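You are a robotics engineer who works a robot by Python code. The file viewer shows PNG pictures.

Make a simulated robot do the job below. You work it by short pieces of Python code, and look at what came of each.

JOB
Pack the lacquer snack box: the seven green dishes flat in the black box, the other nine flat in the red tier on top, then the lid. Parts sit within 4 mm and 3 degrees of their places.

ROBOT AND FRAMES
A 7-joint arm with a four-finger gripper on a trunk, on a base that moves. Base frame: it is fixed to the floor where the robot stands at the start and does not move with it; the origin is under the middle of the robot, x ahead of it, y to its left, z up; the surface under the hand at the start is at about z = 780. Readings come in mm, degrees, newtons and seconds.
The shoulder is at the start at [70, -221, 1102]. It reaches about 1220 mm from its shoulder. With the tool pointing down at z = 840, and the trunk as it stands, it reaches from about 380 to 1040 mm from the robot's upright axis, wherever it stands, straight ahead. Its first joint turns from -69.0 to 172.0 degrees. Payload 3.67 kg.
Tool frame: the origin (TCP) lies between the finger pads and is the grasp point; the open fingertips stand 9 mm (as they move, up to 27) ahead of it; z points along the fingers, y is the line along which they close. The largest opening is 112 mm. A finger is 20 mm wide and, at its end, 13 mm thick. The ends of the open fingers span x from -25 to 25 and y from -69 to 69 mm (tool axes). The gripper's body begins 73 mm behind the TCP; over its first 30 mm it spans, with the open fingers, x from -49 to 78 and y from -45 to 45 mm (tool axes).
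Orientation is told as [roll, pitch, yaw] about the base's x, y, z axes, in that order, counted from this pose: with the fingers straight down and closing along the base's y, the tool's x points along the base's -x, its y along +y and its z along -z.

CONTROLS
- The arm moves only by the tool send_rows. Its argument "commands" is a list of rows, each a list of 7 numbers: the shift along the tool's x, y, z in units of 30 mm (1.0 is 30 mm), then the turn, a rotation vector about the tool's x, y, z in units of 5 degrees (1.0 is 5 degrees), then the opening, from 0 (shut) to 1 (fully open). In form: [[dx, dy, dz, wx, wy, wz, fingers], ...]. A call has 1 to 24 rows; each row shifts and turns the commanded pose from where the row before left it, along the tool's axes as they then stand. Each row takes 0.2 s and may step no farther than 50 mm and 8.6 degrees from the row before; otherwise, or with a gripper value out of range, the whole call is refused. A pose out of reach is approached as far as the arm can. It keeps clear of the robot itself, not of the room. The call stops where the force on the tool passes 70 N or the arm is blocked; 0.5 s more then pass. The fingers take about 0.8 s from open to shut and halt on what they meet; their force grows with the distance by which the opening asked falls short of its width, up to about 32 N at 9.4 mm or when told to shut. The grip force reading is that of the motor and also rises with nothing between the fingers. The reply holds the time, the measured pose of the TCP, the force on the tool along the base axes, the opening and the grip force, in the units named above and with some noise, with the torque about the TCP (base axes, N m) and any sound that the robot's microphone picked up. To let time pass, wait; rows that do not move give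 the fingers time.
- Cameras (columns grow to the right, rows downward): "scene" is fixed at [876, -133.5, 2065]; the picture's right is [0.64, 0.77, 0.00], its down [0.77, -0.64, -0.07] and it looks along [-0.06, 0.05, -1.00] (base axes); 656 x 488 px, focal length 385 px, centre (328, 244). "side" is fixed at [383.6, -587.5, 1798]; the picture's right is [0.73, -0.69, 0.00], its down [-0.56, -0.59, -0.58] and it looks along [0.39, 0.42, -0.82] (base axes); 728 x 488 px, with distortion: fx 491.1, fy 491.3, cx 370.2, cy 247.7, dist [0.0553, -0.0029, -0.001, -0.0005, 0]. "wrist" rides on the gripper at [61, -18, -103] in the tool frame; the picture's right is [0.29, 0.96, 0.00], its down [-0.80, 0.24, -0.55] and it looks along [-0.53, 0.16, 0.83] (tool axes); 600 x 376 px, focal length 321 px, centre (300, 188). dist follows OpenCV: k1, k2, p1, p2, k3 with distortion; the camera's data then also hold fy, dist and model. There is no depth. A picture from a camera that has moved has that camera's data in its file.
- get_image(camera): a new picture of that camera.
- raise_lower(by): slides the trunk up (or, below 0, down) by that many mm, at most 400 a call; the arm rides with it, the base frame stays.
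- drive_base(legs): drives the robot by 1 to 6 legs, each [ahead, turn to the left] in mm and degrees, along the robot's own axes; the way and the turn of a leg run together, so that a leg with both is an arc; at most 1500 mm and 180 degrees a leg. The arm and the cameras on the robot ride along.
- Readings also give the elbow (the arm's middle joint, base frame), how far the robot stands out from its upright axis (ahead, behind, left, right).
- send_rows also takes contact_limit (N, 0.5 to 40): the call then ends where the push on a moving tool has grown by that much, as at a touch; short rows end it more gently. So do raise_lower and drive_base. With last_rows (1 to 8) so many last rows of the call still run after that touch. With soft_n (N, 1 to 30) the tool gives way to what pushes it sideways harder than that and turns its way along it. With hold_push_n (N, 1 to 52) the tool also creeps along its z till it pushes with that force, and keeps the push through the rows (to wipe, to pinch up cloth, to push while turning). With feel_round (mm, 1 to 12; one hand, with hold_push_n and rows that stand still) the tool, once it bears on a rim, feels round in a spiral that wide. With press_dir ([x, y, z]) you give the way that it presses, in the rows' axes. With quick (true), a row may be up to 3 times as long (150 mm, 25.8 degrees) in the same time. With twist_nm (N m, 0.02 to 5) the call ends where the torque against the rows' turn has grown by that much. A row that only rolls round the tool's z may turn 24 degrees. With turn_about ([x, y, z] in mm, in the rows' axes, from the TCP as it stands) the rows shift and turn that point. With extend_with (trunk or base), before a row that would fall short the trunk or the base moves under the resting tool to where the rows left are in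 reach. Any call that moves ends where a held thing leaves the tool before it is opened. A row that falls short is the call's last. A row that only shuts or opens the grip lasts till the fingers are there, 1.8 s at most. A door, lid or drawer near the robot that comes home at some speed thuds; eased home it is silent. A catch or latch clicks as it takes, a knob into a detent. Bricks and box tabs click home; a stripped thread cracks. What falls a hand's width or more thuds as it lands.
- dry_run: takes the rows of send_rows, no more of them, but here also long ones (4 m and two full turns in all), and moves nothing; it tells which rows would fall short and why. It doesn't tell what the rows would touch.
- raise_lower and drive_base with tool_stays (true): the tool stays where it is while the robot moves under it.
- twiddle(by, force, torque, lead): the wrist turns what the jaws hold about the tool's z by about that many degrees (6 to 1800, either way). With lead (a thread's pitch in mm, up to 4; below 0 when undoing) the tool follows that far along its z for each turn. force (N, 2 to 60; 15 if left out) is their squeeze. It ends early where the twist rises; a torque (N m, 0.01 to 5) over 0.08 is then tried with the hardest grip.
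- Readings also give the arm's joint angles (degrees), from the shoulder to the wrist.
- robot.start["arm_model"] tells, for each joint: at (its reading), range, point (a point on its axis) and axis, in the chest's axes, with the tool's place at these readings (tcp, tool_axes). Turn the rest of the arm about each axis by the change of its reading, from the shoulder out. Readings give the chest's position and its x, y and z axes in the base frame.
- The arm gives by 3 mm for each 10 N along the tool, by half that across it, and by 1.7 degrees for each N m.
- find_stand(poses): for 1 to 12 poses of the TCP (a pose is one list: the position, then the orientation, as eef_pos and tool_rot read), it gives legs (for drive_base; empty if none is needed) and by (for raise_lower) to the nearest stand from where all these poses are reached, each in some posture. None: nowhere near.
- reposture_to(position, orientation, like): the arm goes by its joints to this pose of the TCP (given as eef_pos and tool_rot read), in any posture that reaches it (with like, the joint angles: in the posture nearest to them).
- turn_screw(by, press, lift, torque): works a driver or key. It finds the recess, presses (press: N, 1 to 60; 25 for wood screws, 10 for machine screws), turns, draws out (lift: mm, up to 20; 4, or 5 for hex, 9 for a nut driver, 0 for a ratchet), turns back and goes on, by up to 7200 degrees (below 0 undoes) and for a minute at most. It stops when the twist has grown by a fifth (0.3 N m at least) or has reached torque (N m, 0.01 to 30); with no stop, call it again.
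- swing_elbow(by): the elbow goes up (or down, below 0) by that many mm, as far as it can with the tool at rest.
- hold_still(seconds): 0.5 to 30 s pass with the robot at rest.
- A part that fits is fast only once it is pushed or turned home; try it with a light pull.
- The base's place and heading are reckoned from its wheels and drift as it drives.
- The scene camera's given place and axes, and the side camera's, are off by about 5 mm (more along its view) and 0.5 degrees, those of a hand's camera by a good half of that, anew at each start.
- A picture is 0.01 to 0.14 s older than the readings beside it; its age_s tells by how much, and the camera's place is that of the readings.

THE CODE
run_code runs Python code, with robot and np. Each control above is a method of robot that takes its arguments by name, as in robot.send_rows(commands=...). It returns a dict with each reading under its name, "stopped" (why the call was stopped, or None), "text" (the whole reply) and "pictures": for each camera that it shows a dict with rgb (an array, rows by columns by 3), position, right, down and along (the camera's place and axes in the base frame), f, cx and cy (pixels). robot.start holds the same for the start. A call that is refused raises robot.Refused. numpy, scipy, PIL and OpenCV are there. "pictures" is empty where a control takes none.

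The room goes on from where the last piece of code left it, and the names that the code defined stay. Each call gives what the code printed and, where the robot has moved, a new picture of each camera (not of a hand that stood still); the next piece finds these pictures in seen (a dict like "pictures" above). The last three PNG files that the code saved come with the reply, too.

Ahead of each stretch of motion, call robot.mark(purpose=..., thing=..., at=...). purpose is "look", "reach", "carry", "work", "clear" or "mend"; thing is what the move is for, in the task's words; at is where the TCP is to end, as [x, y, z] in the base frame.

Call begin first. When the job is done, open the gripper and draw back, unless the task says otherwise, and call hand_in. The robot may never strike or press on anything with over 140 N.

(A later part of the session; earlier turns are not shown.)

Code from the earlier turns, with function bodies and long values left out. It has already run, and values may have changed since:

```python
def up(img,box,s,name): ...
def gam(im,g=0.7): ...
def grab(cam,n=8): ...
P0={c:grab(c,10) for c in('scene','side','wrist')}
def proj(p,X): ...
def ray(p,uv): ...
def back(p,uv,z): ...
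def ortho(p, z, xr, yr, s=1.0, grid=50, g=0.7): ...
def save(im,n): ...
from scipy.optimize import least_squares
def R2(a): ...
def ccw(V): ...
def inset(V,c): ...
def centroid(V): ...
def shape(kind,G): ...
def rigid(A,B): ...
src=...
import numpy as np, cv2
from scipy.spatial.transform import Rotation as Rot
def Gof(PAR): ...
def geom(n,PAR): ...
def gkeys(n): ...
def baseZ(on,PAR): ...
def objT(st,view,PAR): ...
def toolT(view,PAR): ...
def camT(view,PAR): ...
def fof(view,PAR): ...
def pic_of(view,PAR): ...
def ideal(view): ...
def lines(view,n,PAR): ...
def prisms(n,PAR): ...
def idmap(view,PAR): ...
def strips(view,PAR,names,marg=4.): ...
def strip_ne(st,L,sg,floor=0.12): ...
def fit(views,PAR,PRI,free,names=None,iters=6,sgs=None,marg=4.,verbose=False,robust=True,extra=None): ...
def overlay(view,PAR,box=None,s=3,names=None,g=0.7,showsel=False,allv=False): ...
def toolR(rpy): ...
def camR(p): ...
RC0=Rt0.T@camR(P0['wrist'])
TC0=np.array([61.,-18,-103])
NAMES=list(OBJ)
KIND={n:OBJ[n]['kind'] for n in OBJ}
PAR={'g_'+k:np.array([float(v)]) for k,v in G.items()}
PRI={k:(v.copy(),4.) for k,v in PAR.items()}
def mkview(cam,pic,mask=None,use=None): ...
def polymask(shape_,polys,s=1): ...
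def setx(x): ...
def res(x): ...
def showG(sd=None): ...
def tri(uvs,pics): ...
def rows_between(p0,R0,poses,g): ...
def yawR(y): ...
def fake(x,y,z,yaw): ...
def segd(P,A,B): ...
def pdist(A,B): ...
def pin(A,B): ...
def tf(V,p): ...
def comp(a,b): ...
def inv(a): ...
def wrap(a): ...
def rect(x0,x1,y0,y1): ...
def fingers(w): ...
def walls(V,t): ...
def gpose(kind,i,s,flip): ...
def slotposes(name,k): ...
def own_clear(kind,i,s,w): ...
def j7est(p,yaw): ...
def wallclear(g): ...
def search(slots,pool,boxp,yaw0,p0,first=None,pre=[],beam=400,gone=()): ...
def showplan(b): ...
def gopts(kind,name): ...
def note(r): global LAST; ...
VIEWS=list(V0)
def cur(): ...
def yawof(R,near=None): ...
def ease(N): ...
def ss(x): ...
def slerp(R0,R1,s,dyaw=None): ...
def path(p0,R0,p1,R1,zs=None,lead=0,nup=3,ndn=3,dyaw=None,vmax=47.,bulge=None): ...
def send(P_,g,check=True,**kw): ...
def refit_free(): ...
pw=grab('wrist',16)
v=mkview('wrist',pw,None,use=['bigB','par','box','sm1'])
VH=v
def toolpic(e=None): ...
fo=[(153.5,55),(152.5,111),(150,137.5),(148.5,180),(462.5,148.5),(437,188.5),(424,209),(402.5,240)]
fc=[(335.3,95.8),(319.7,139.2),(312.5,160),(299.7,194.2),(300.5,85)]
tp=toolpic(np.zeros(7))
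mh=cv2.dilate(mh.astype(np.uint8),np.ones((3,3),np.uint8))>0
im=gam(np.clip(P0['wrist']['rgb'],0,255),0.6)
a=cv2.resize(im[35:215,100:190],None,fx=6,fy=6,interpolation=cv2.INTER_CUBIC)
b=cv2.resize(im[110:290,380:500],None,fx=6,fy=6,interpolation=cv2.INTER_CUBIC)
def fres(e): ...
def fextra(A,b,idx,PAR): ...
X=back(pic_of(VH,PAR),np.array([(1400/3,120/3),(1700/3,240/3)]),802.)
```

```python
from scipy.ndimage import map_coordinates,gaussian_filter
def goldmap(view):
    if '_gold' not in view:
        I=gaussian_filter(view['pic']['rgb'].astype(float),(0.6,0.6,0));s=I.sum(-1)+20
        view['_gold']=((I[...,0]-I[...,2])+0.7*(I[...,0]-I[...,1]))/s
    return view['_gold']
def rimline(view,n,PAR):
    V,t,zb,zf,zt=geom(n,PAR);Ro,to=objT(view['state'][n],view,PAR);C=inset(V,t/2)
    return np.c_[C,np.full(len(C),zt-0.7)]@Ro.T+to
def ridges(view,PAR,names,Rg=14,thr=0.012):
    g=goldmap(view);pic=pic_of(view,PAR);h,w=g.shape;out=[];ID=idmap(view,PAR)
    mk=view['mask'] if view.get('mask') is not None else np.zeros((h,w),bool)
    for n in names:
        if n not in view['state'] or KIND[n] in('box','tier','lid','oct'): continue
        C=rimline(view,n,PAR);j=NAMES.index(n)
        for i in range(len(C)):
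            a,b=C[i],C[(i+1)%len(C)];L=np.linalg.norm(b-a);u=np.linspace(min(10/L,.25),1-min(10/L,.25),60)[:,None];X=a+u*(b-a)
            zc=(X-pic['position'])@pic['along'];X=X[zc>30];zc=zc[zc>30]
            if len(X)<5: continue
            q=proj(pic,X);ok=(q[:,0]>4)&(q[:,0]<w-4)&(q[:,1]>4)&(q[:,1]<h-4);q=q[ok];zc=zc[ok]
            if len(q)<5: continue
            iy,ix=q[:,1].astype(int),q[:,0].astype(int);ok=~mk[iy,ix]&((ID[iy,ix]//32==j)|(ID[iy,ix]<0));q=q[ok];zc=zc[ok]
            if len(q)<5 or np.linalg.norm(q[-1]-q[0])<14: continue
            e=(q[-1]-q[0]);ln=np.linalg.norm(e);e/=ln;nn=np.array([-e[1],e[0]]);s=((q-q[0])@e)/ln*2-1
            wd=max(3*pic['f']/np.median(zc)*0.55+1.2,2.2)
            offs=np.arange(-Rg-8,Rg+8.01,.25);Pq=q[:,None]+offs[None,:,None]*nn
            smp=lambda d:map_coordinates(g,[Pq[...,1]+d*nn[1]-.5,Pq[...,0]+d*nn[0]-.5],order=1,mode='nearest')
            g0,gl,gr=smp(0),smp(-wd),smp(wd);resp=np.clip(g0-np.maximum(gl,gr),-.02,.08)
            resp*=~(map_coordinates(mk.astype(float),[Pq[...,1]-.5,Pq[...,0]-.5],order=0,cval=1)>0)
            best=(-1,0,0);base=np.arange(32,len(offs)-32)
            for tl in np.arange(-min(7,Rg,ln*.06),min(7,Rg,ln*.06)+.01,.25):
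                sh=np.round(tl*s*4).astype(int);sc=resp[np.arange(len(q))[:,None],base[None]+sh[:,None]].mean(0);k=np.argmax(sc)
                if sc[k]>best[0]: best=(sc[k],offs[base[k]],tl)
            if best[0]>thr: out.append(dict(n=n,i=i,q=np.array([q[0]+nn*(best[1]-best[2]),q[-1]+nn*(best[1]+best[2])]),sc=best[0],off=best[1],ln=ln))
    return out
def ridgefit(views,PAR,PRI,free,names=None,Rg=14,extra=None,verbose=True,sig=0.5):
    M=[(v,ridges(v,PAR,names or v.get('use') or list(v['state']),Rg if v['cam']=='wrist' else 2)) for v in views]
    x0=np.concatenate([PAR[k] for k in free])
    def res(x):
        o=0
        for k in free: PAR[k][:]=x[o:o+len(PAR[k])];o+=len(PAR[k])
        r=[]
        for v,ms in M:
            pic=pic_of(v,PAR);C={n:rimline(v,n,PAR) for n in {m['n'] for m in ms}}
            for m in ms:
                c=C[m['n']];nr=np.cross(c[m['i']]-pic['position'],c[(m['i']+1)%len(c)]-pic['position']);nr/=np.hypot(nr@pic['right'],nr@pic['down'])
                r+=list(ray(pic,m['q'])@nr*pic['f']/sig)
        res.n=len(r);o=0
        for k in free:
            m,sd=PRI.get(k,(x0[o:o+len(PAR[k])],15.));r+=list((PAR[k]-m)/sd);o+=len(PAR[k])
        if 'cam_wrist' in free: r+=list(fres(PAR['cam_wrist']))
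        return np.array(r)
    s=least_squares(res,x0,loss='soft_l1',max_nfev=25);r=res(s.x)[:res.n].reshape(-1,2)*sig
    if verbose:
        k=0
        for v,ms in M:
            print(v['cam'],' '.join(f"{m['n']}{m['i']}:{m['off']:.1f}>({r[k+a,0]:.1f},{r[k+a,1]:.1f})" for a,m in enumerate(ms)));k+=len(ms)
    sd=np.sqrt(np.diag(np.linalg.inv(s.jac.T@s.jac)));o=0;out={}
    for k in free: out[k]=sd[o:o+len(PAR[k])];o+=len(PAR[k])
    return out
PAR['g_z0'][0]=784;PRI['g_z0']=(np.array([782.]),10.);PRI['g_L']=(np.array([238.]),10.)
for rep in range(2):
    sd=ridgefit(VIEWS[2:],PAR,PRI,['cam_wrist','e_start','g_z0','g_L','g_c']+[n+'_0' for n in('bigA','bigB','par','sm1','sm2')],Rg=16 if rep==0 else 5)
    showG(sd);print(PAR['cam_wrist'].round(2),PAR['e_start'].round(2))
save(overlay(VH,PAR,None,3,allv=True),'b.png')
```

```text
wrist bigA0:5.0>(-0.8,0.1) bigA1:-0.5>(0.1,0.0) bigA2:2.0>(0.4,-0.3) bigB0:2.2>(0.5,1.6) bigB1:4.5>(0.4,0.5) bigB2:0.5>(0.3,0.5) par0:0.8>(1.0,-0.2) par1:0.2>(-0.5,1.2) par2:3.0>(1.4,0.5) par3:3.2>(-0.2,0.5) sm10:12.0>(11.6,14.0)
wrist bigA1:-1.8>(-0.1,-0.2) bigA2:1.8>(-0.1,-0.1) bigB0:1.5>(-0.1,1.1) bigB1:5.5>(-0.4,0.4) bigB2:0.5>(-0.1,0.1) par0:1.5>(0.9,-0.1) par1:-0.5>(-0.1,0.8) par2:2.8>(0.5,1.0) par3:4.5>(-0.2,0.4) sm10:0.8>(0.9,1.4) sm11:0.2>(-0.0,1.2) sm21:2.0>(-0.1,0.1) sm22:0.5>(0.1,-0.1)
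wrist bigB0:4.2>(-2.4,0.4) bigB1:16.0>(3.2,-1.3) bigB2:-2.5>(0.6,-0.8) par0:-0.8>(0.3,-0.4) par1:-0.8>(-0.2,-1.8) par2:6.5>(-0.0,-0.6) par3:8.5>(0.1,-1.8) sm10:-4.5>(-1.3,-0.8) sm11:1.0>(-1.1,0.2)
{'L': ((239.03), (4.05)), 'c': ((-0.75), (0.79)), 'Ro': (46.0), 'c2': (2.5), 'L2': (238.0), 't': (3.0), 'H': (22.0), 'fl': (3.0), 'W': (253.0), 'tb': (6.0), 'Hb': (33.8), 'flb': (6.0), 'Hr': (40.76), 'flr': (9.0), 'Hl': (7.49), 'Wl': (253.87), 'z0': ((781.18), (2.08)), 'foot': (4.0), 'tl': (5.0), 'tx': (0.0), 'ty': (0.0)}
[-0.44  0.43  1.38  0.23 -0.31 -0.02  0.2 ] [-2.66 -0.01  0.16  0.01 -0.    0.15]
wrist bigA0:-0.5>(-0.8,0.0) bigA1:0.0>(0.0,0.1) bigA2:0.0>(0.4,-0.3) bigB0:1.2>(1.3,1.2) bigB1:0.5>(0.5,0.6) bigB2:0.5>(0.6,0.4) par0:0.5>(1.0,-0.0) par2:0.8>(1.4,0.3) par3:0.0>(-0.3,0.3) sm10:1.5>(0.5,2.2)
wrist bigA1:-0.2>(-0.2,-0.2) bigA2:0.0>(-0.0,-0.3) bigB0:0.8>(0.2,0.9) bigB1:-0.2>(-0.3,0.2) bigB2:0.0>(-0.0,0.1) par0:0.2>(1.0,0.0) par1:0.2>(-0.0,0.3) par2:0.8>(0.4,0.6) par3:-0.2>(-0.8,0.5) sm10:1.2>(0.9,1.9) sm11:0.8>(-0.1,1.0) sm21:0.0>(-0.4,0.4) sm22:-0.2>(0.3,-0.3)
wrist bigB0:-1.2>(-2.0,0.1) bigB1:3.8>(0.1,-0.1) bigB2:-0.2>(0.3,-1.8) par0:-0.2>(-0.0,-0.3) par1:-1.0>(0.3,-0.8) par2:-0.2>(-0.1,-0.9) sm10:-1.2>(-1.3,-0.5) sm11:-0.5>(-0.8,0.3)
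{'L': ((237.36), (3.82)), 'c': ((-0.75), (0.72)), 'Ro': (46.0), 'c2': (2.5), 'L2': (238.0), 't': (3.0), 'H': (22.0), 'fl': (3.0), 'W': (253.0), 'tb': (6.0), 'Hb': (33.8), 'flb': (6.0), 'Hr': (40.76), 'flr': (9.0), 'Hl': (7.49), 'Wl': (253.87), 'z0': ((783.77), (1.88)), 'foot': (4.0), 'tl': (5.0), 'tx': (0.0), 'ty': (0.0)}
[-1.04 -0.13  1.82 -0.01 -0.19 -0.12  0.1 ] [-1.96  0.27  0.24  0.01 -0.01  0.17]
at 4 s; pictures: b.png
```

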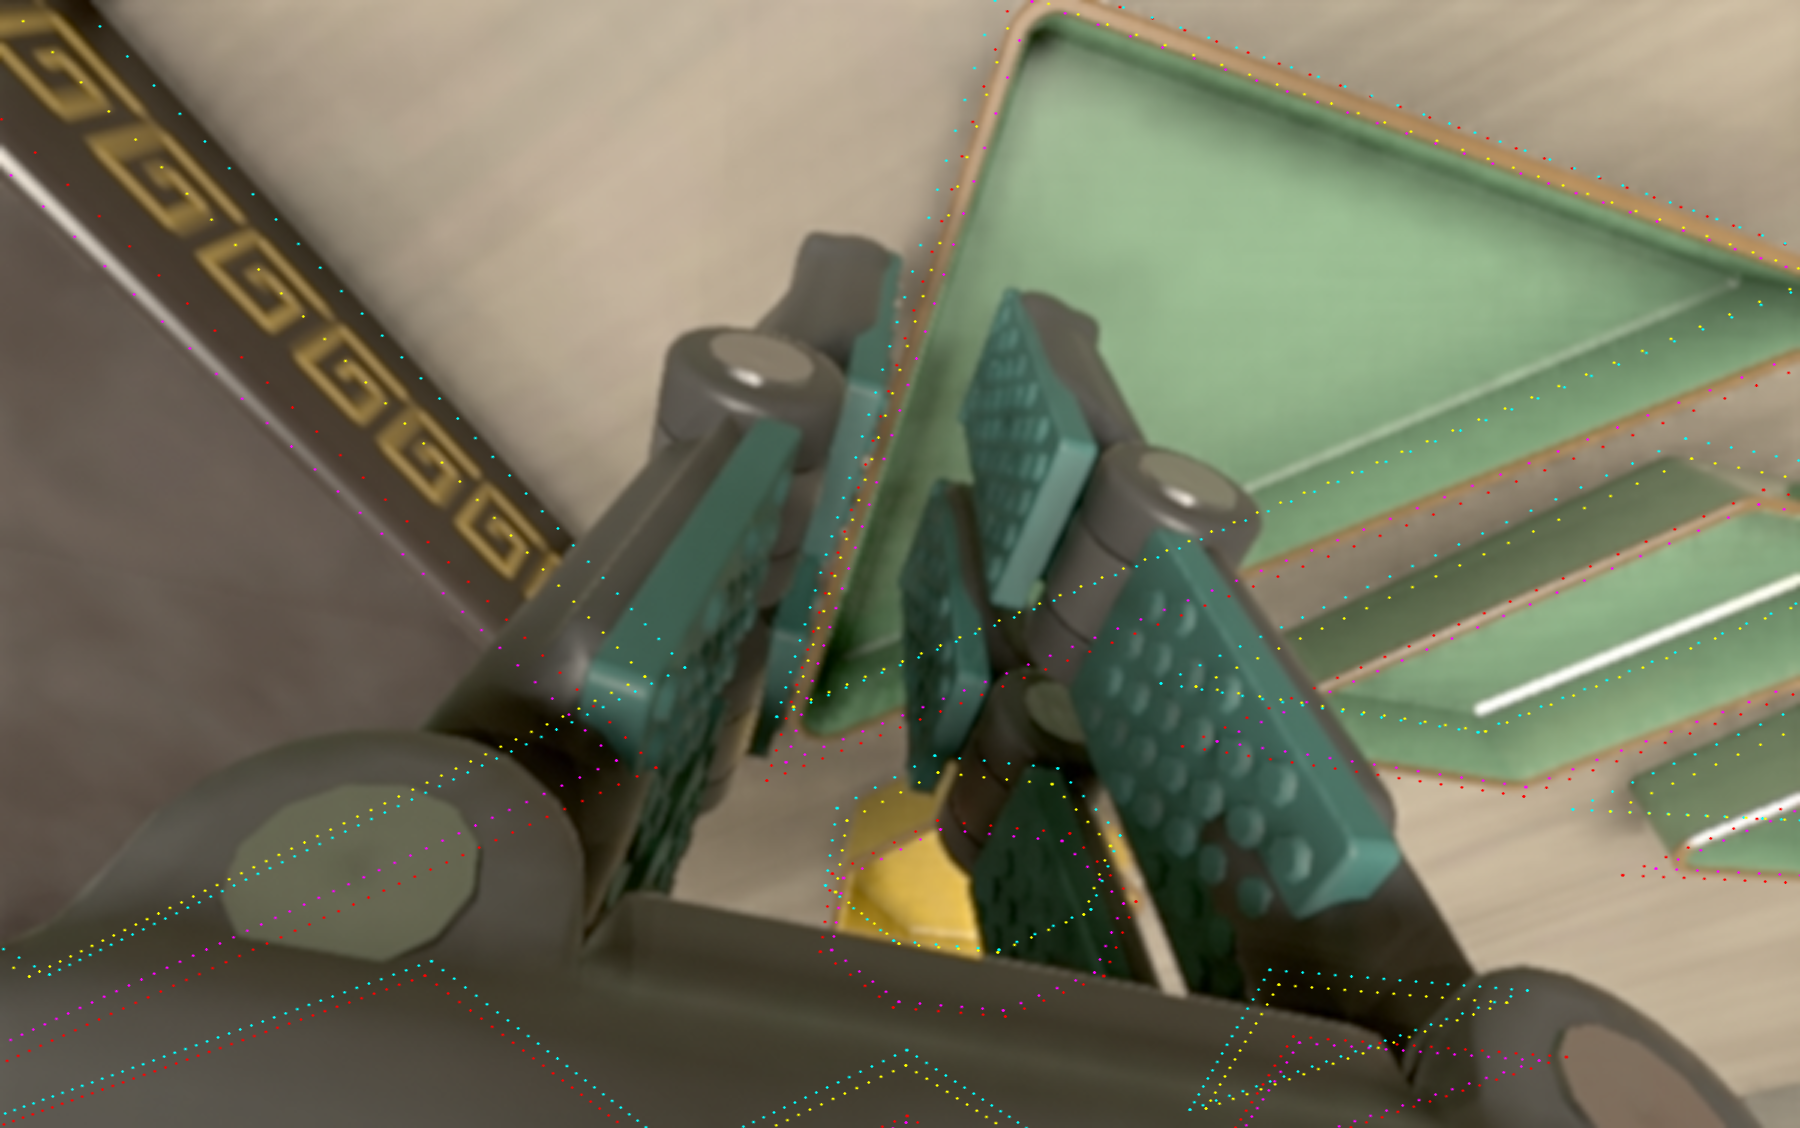

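```python
src=src.replace("for Pp,z in((V,zb),(V,zt),(Vi,zt),(Vi,zf if t else zt)):","to_,ti_=tapers(n,PAR)\n    for Pp,z in((inset(V,to_),zb),(V,zt),(Vi,zt),(inset(Vi,ti_),zf if t else zt)):")
src=src.replace("ks=([0] if din<0 else [])+[1]+([2] if t else [])+([3] if t and din>t else [])","to_,ti_=tapers(n,PAR);hh=o[2]-zt\n            ks=([0] if din<-(to_+.6)*hh/(zt-zb) else [])+[1]+([2] if t else [])+([3] if t and din-t>-(ti_-.6)*hh/(zt-zf) else [])")
src=src.replace("+['t','fl','H']","+['t','fl','H','tpo','tpi']").replace("return ['W','tb','flb','Hb']","return ['W','tb','flb','Hb','bpi']").replace("return ['W','tb','foot','flr','Hr']","return ['W','tb','foot','flr','Hr','bpi']")
src=src.replace("([(V,zb,(0,255,255))]+([(inset(V,t),zf,(255,255,0))]","([(inset(V,tapers(n,PAR)[0]),zb,(0,255,255))]+([(inset(V,t+tapers(n,PAR)[1]),zf,(255,255,0))]")
src+='''
def tapers(n,PAR):
    k=KIND[n]
    if k=='lid': return 0.,0.
    if k in('box','tier'): return 0.,PAR['g_bpi'][0]
    return PAR['g_tpo'][0],PAR['g_tpi'][0]
'''
exec(src)
for k,v,s_ in(('tpo',1.5,2.),('tpi',3.,2.),('bpi',1.,1.)): PAR['g_'+k]=np.array([v]);PRI['g_'+k]=(np.array([v]),s_)
PAR['g_c'][0]=0.5;PRI['g_c']=(np.array([1.5]),2.);PRI['g_H']=(np.array([22.]),5.)
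WV=VIEWS[2:]
fr=['cam_wrist','e_start']+['g_'+k for k in('z0','L','c','t','H','tpo','tpi','fl','Hb','tb','flb','Ro')]+[n+'_0' for n in('bigA','bigB','par','sm1','sm2','oct','box')]
sd=fit(WV,PAR,PRI,fr,iters=14,sgs=[1.6,1.6,1.3,1.3],marg=4,extra=fextra,verbose=True)
showG(sd);print(PAR['cam_wrist'].round(2),sd['cam_wrist'].round(2),PAR['e_start'].round(2))
save(overlay(VH,PAR,(250,0,600,300),5,allv=True),'a.png');save(overlay(VIEWS[3],PAR,(150,0,450,300),5,allv=True),'b.png')
for s in VH['_st']: print(s['n'],s['i'],s['ks'],len(s['p']),round(s['chi'],1),round(s['sc'],1))
```

```text
0 60 med chi 22.9 step 5.98
1 59 med chi 14.1 step 4.82
2 59 med chi 16.7 step 3.75
3 60 med chi 14.0 step 2.66
4 60 med chi 15.7 step 0.98
5 60 med chi 12.9 step 0.64
6 60 med chi 11.2 step 0.76
7 60 med chi 10.8 step 0.79
8 60 med chi 10.2 step 0.99
9 60 med chi 10.7 step 0.93
10 60 med chi 10.4 step 1.11
11 60 med chi 10.5 step 1.11
12 60 med chi 11.6 step 0.99
13 60 med chi 12.0 step 1.01
{'L': ((237.21), (1.17)), 'c': ((0.42), (0.21)), 'Ro': ((47.25), (0.16)), 'c2': (2.5), 'L2': (238.0), 't': ((3.33), (0.06)), 'H': ((22.35), (0.46)), 'fl': ((3.53), (1.0)), 'W': (253.0), 'tb': ((7.42), (0.15)), 'Hb': ((32.23), (0.46)), 'flb': ((7.57), (2.84)), 'Hr': (40.76), 'flr': (9.0), 'Hl': (7.49), 'Wl': (253.87), 'z0': ((784.57), (1.08)), 'foot': (4.0), 'tl': (5.0), 'tx': (0.0), 'ty': (0.0), 'tpo': ((3.05), (0.36)), 'tpi': ((1.65), (0.7)), 'bpi': (1.0)}
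[-1.69  0.12  2.83  0.03 -0.18 -0.17 -0.55] [0.51 0.35 0.95 0.06 0.04 0.13 0.17] [-2.66  0.87  0.79 -0.   -0.02 -0.  ]
bigB 0 [1, 2, 3] 4251 271.5 5.9
bigB 1 [1, 2, 3] 4233 81.1 5.6
bigB 2 [1, 2] 2177 38.0 7.7
par 0 [0, 1, 2] 2776 12.9 5.3
par 1 [1, 2, 3] 747 12.7 3.3
par 2 [1, 2, 3] 1833 21.1 5.8
par 3 [0, 1, 2] 193 10.5 3.4
box 2 [0, 1, 2] 5671 15.7 2.2
sm1 0 [0, 1, 2] 808 29.6 5.6
sm1 1 [1, 2, 3] 535 9.6 2.9
at 4 s; pictures: a.png, b.png
```

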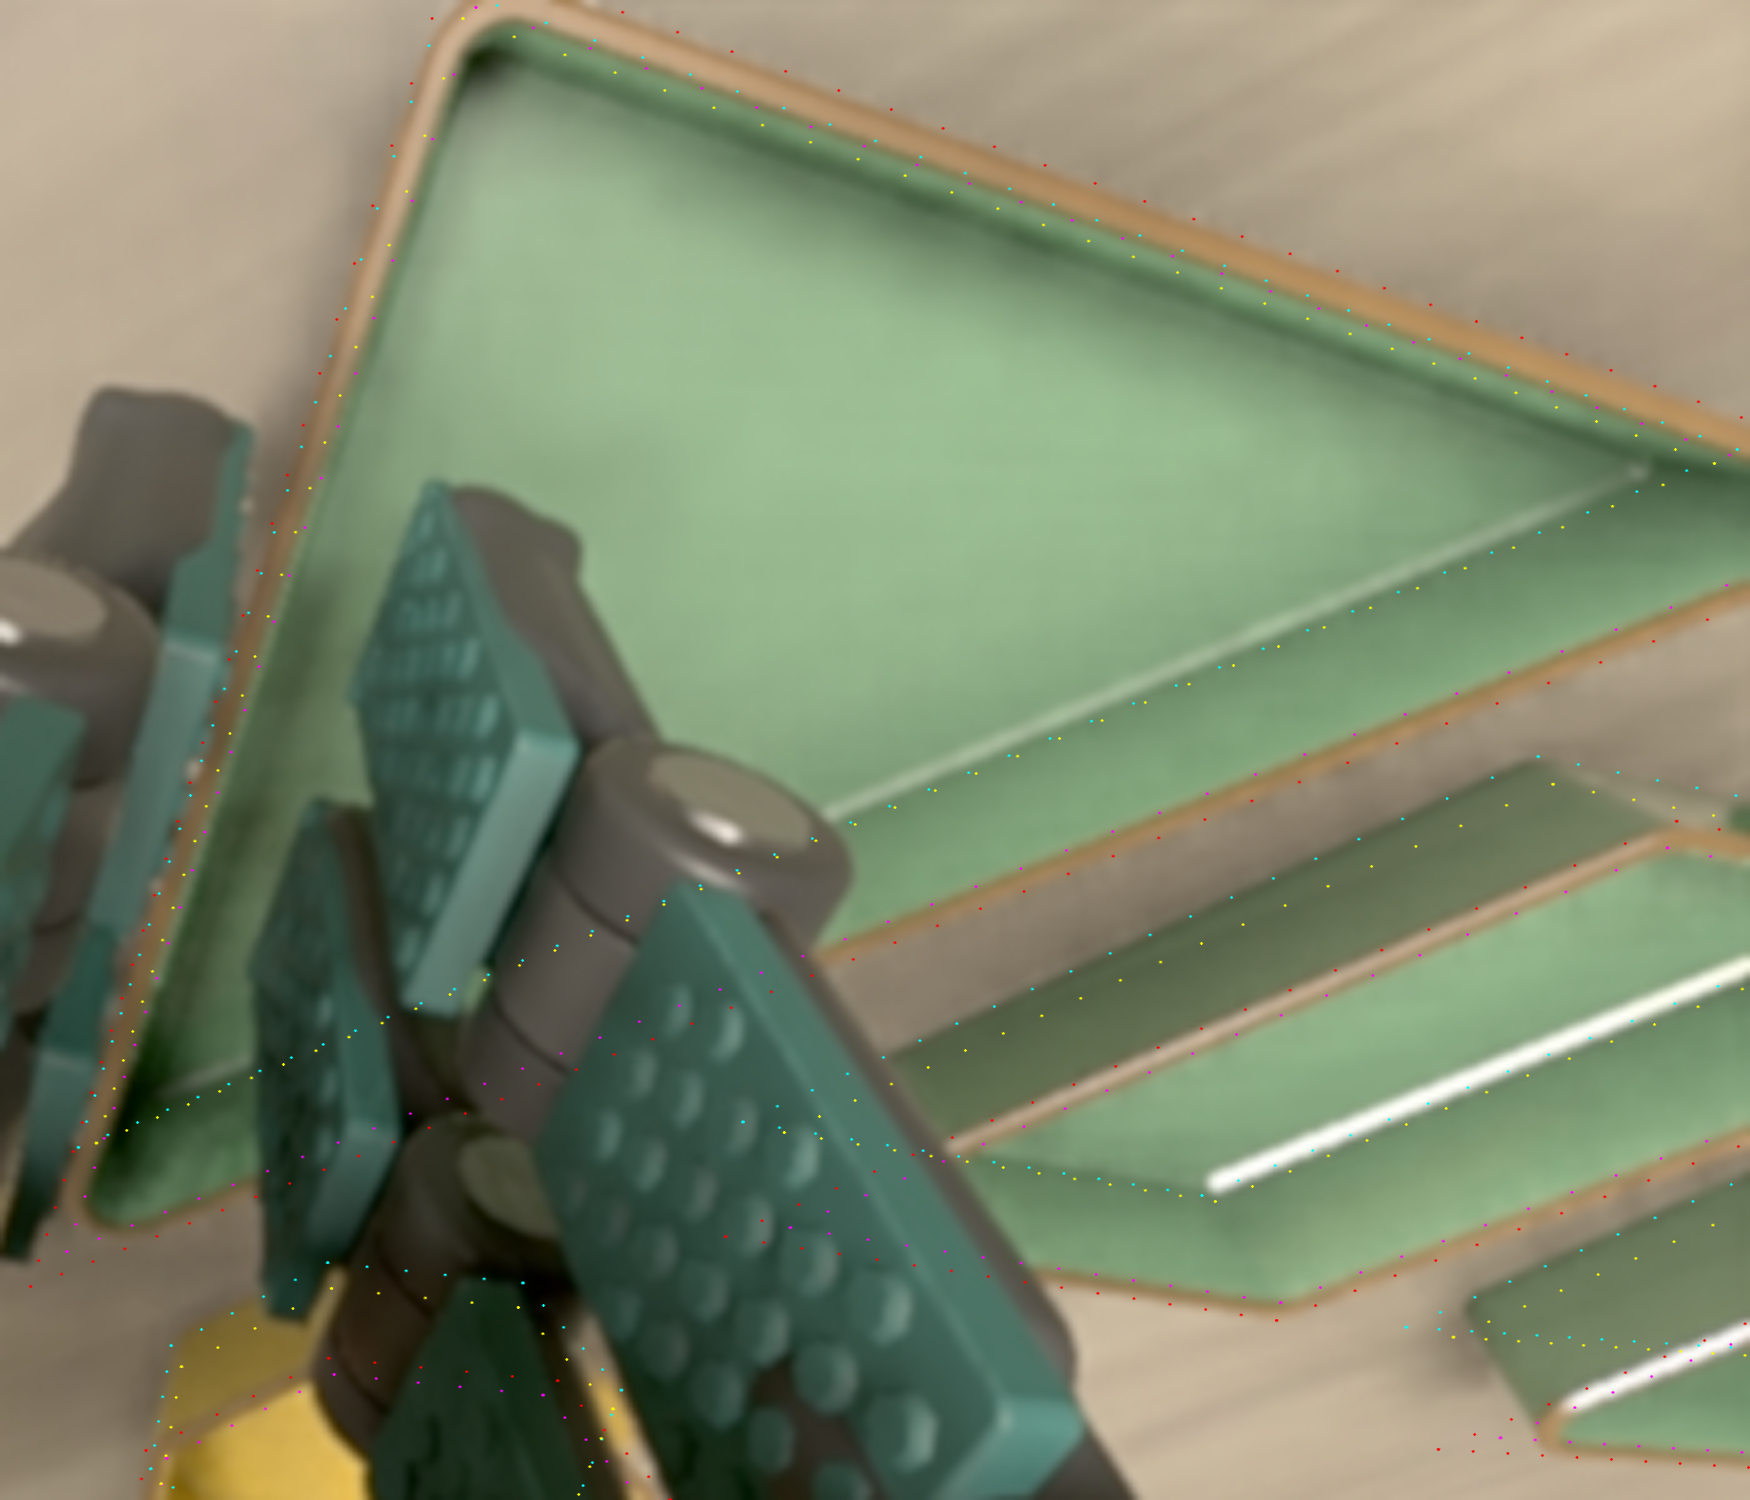

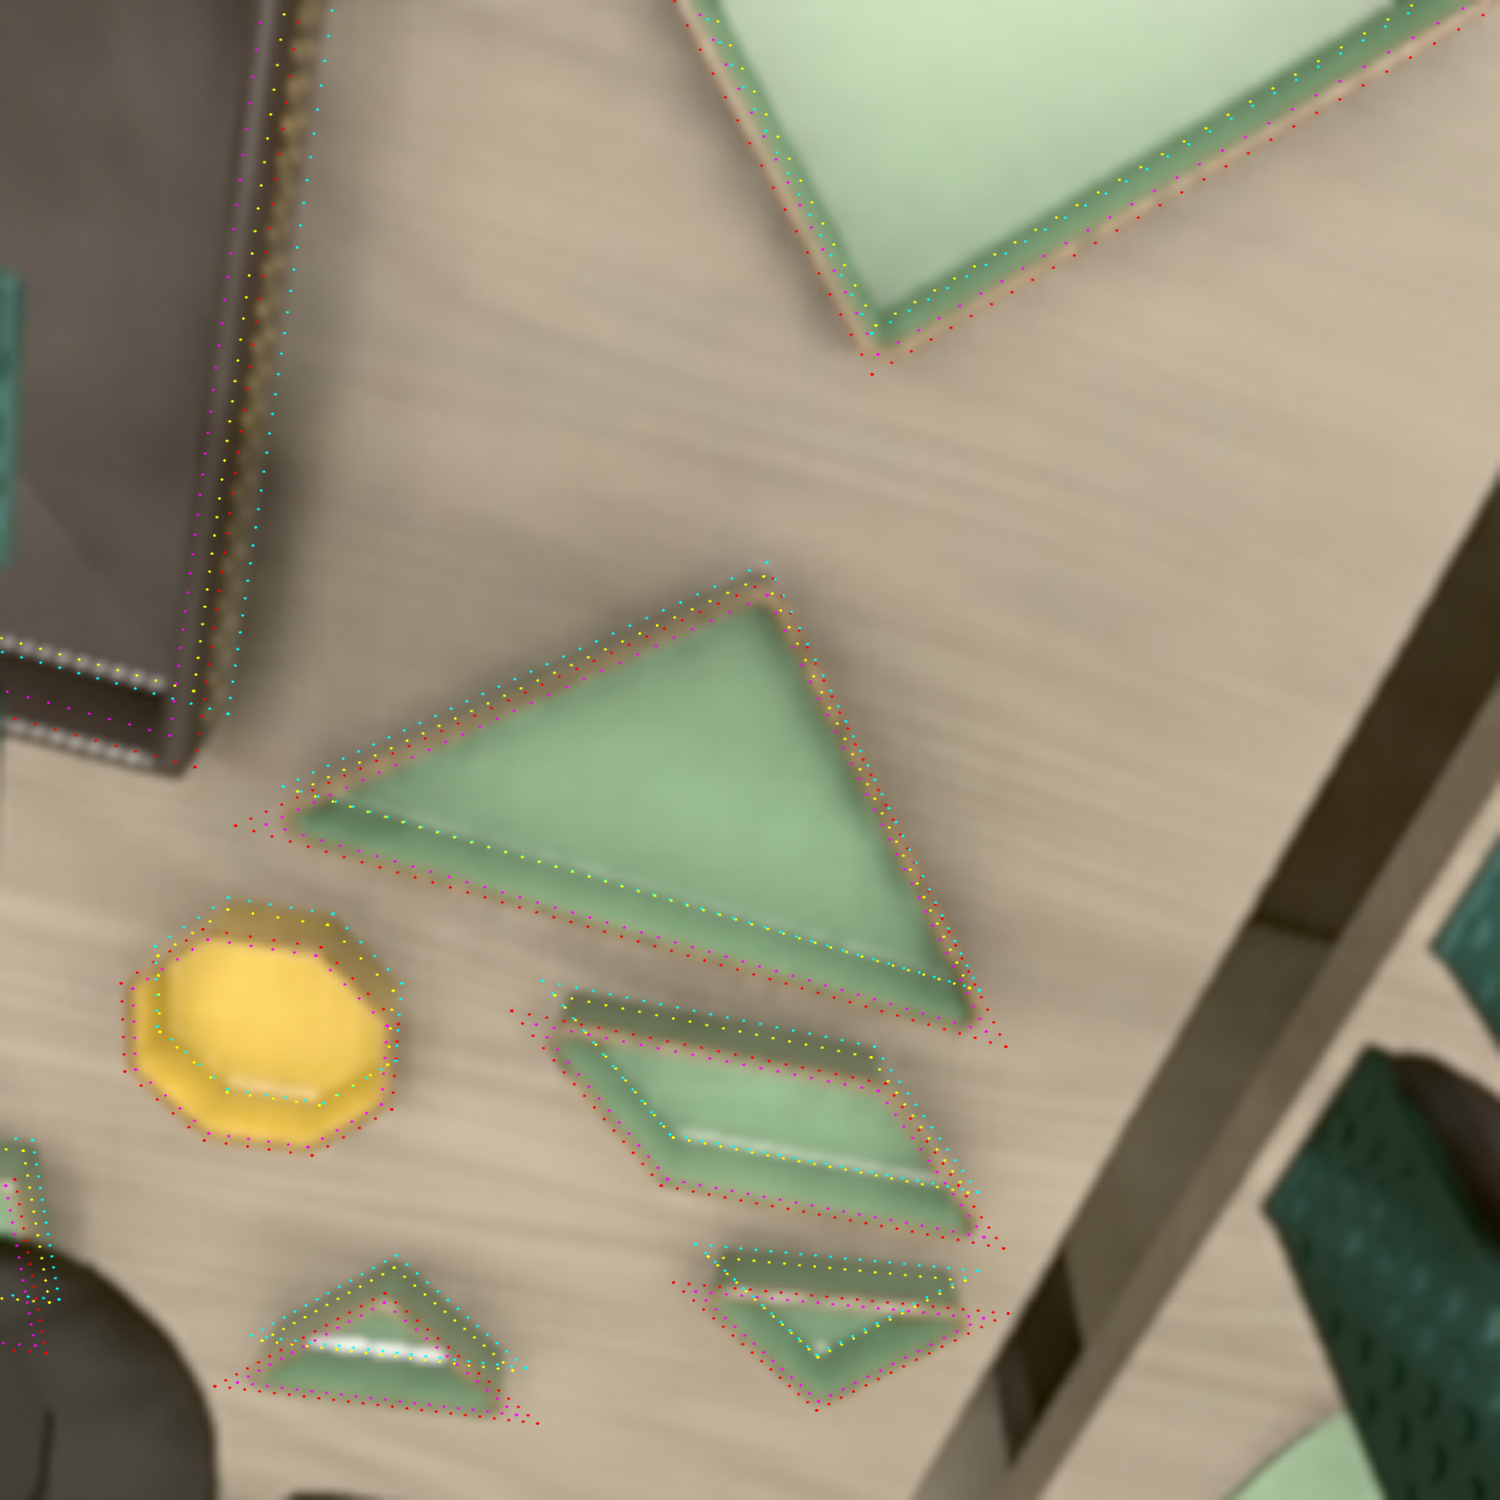

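```python
def profiles(view,PAR,items,R=14,name='a.png'):
    W,H_=440,300;cols=4;rows=(len(items)+cols-1)//cols;can=np.full((rows*H_,cols*W,3),255,np.uint8)
    sts=strips(view,PAR,sorted({n for n,i in items}),marg=R)
    for k,(n,i) in enumerate(items):
        st=[s for s in sts if s['n']==n and s['i']==i]
        if not st: continue
        st=st[0];L=lines(view,n,PAR)[i];d=st['p']@L[1];s=st['p'][:,:2]@np.array([-L[1,1],L[1,0]]);m=np.abs(s-np.median(s))<25;d=d[m];I=st['I'][m];pm=st['p'][m][np.argsort(np.abs(d))[:20]].mean(0)
        ox,oy=(k%cols)*W,(k//cols)*H_;lo,hi=-R-4,R+8;X=lambda x:int(ox+(x-lo)/(hi-lo)*(W-10));Y=lambda y:int(oy+H_-10-y*(H_-30)/255)
        for x in range(int(lo),int(hi)+1): cv2.line(can,(X(x),oy+20),(X(x),oy+H_-10),(200,200,200) if x%5==0 else (238,238,238))
        for kk,c in zip(range(4),((0,200,200),(255,0,0),(255,0,255),(200,200,0))):
            x=pm@L[1]-pm@L[kk]
            if lo<x<hi: cv2.line(can,(X(x),oy+20),(X(x),oy+H_-10),c)
        b=np.round(d*2)/2;xs=[x for x in np.unique(b) if lo<=x<=hi];M=np.array([I[b==x].mean(0) for x in xs])
        for ch,c in zip(range(3),((220,0,0),(0,160,0),(0,0,220))): cv2.polylines(can,[np.array([(X(x),Y(y)) for x,y in zip(xs,M[:,ch])])],False,c,1,cv2.LINE_AA)
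        cv2.polylines(can,[np.array([(X(x),Y(np.clip(60+150*(m_[0]-m_[1])/(m_.mean()+5),0,255))) for x,m_ in zip(xs,M)])],False,(0,0,0),1,cv2.LINE_AA)
        cv2.putText(can,f'{n}{i}',(ox+5,oy+15),0,.5,(0,0,0))
    save(can,name)
profiles(VH,PAR,[('bigB',0),('bigB',1),('bigB',2),('par',0),('par',1),('par',2),('box',2),('sm1',0)])
profiles(VIEWS[3],PAR,[('bigB',0),('bigB',1),('bigB',2),('par',0),('bigA',1),('bigA',2),('box',2),('box',1)],R=9,name='b.png')
```

```text
at 4 s; pictures: a.png, b.png
```

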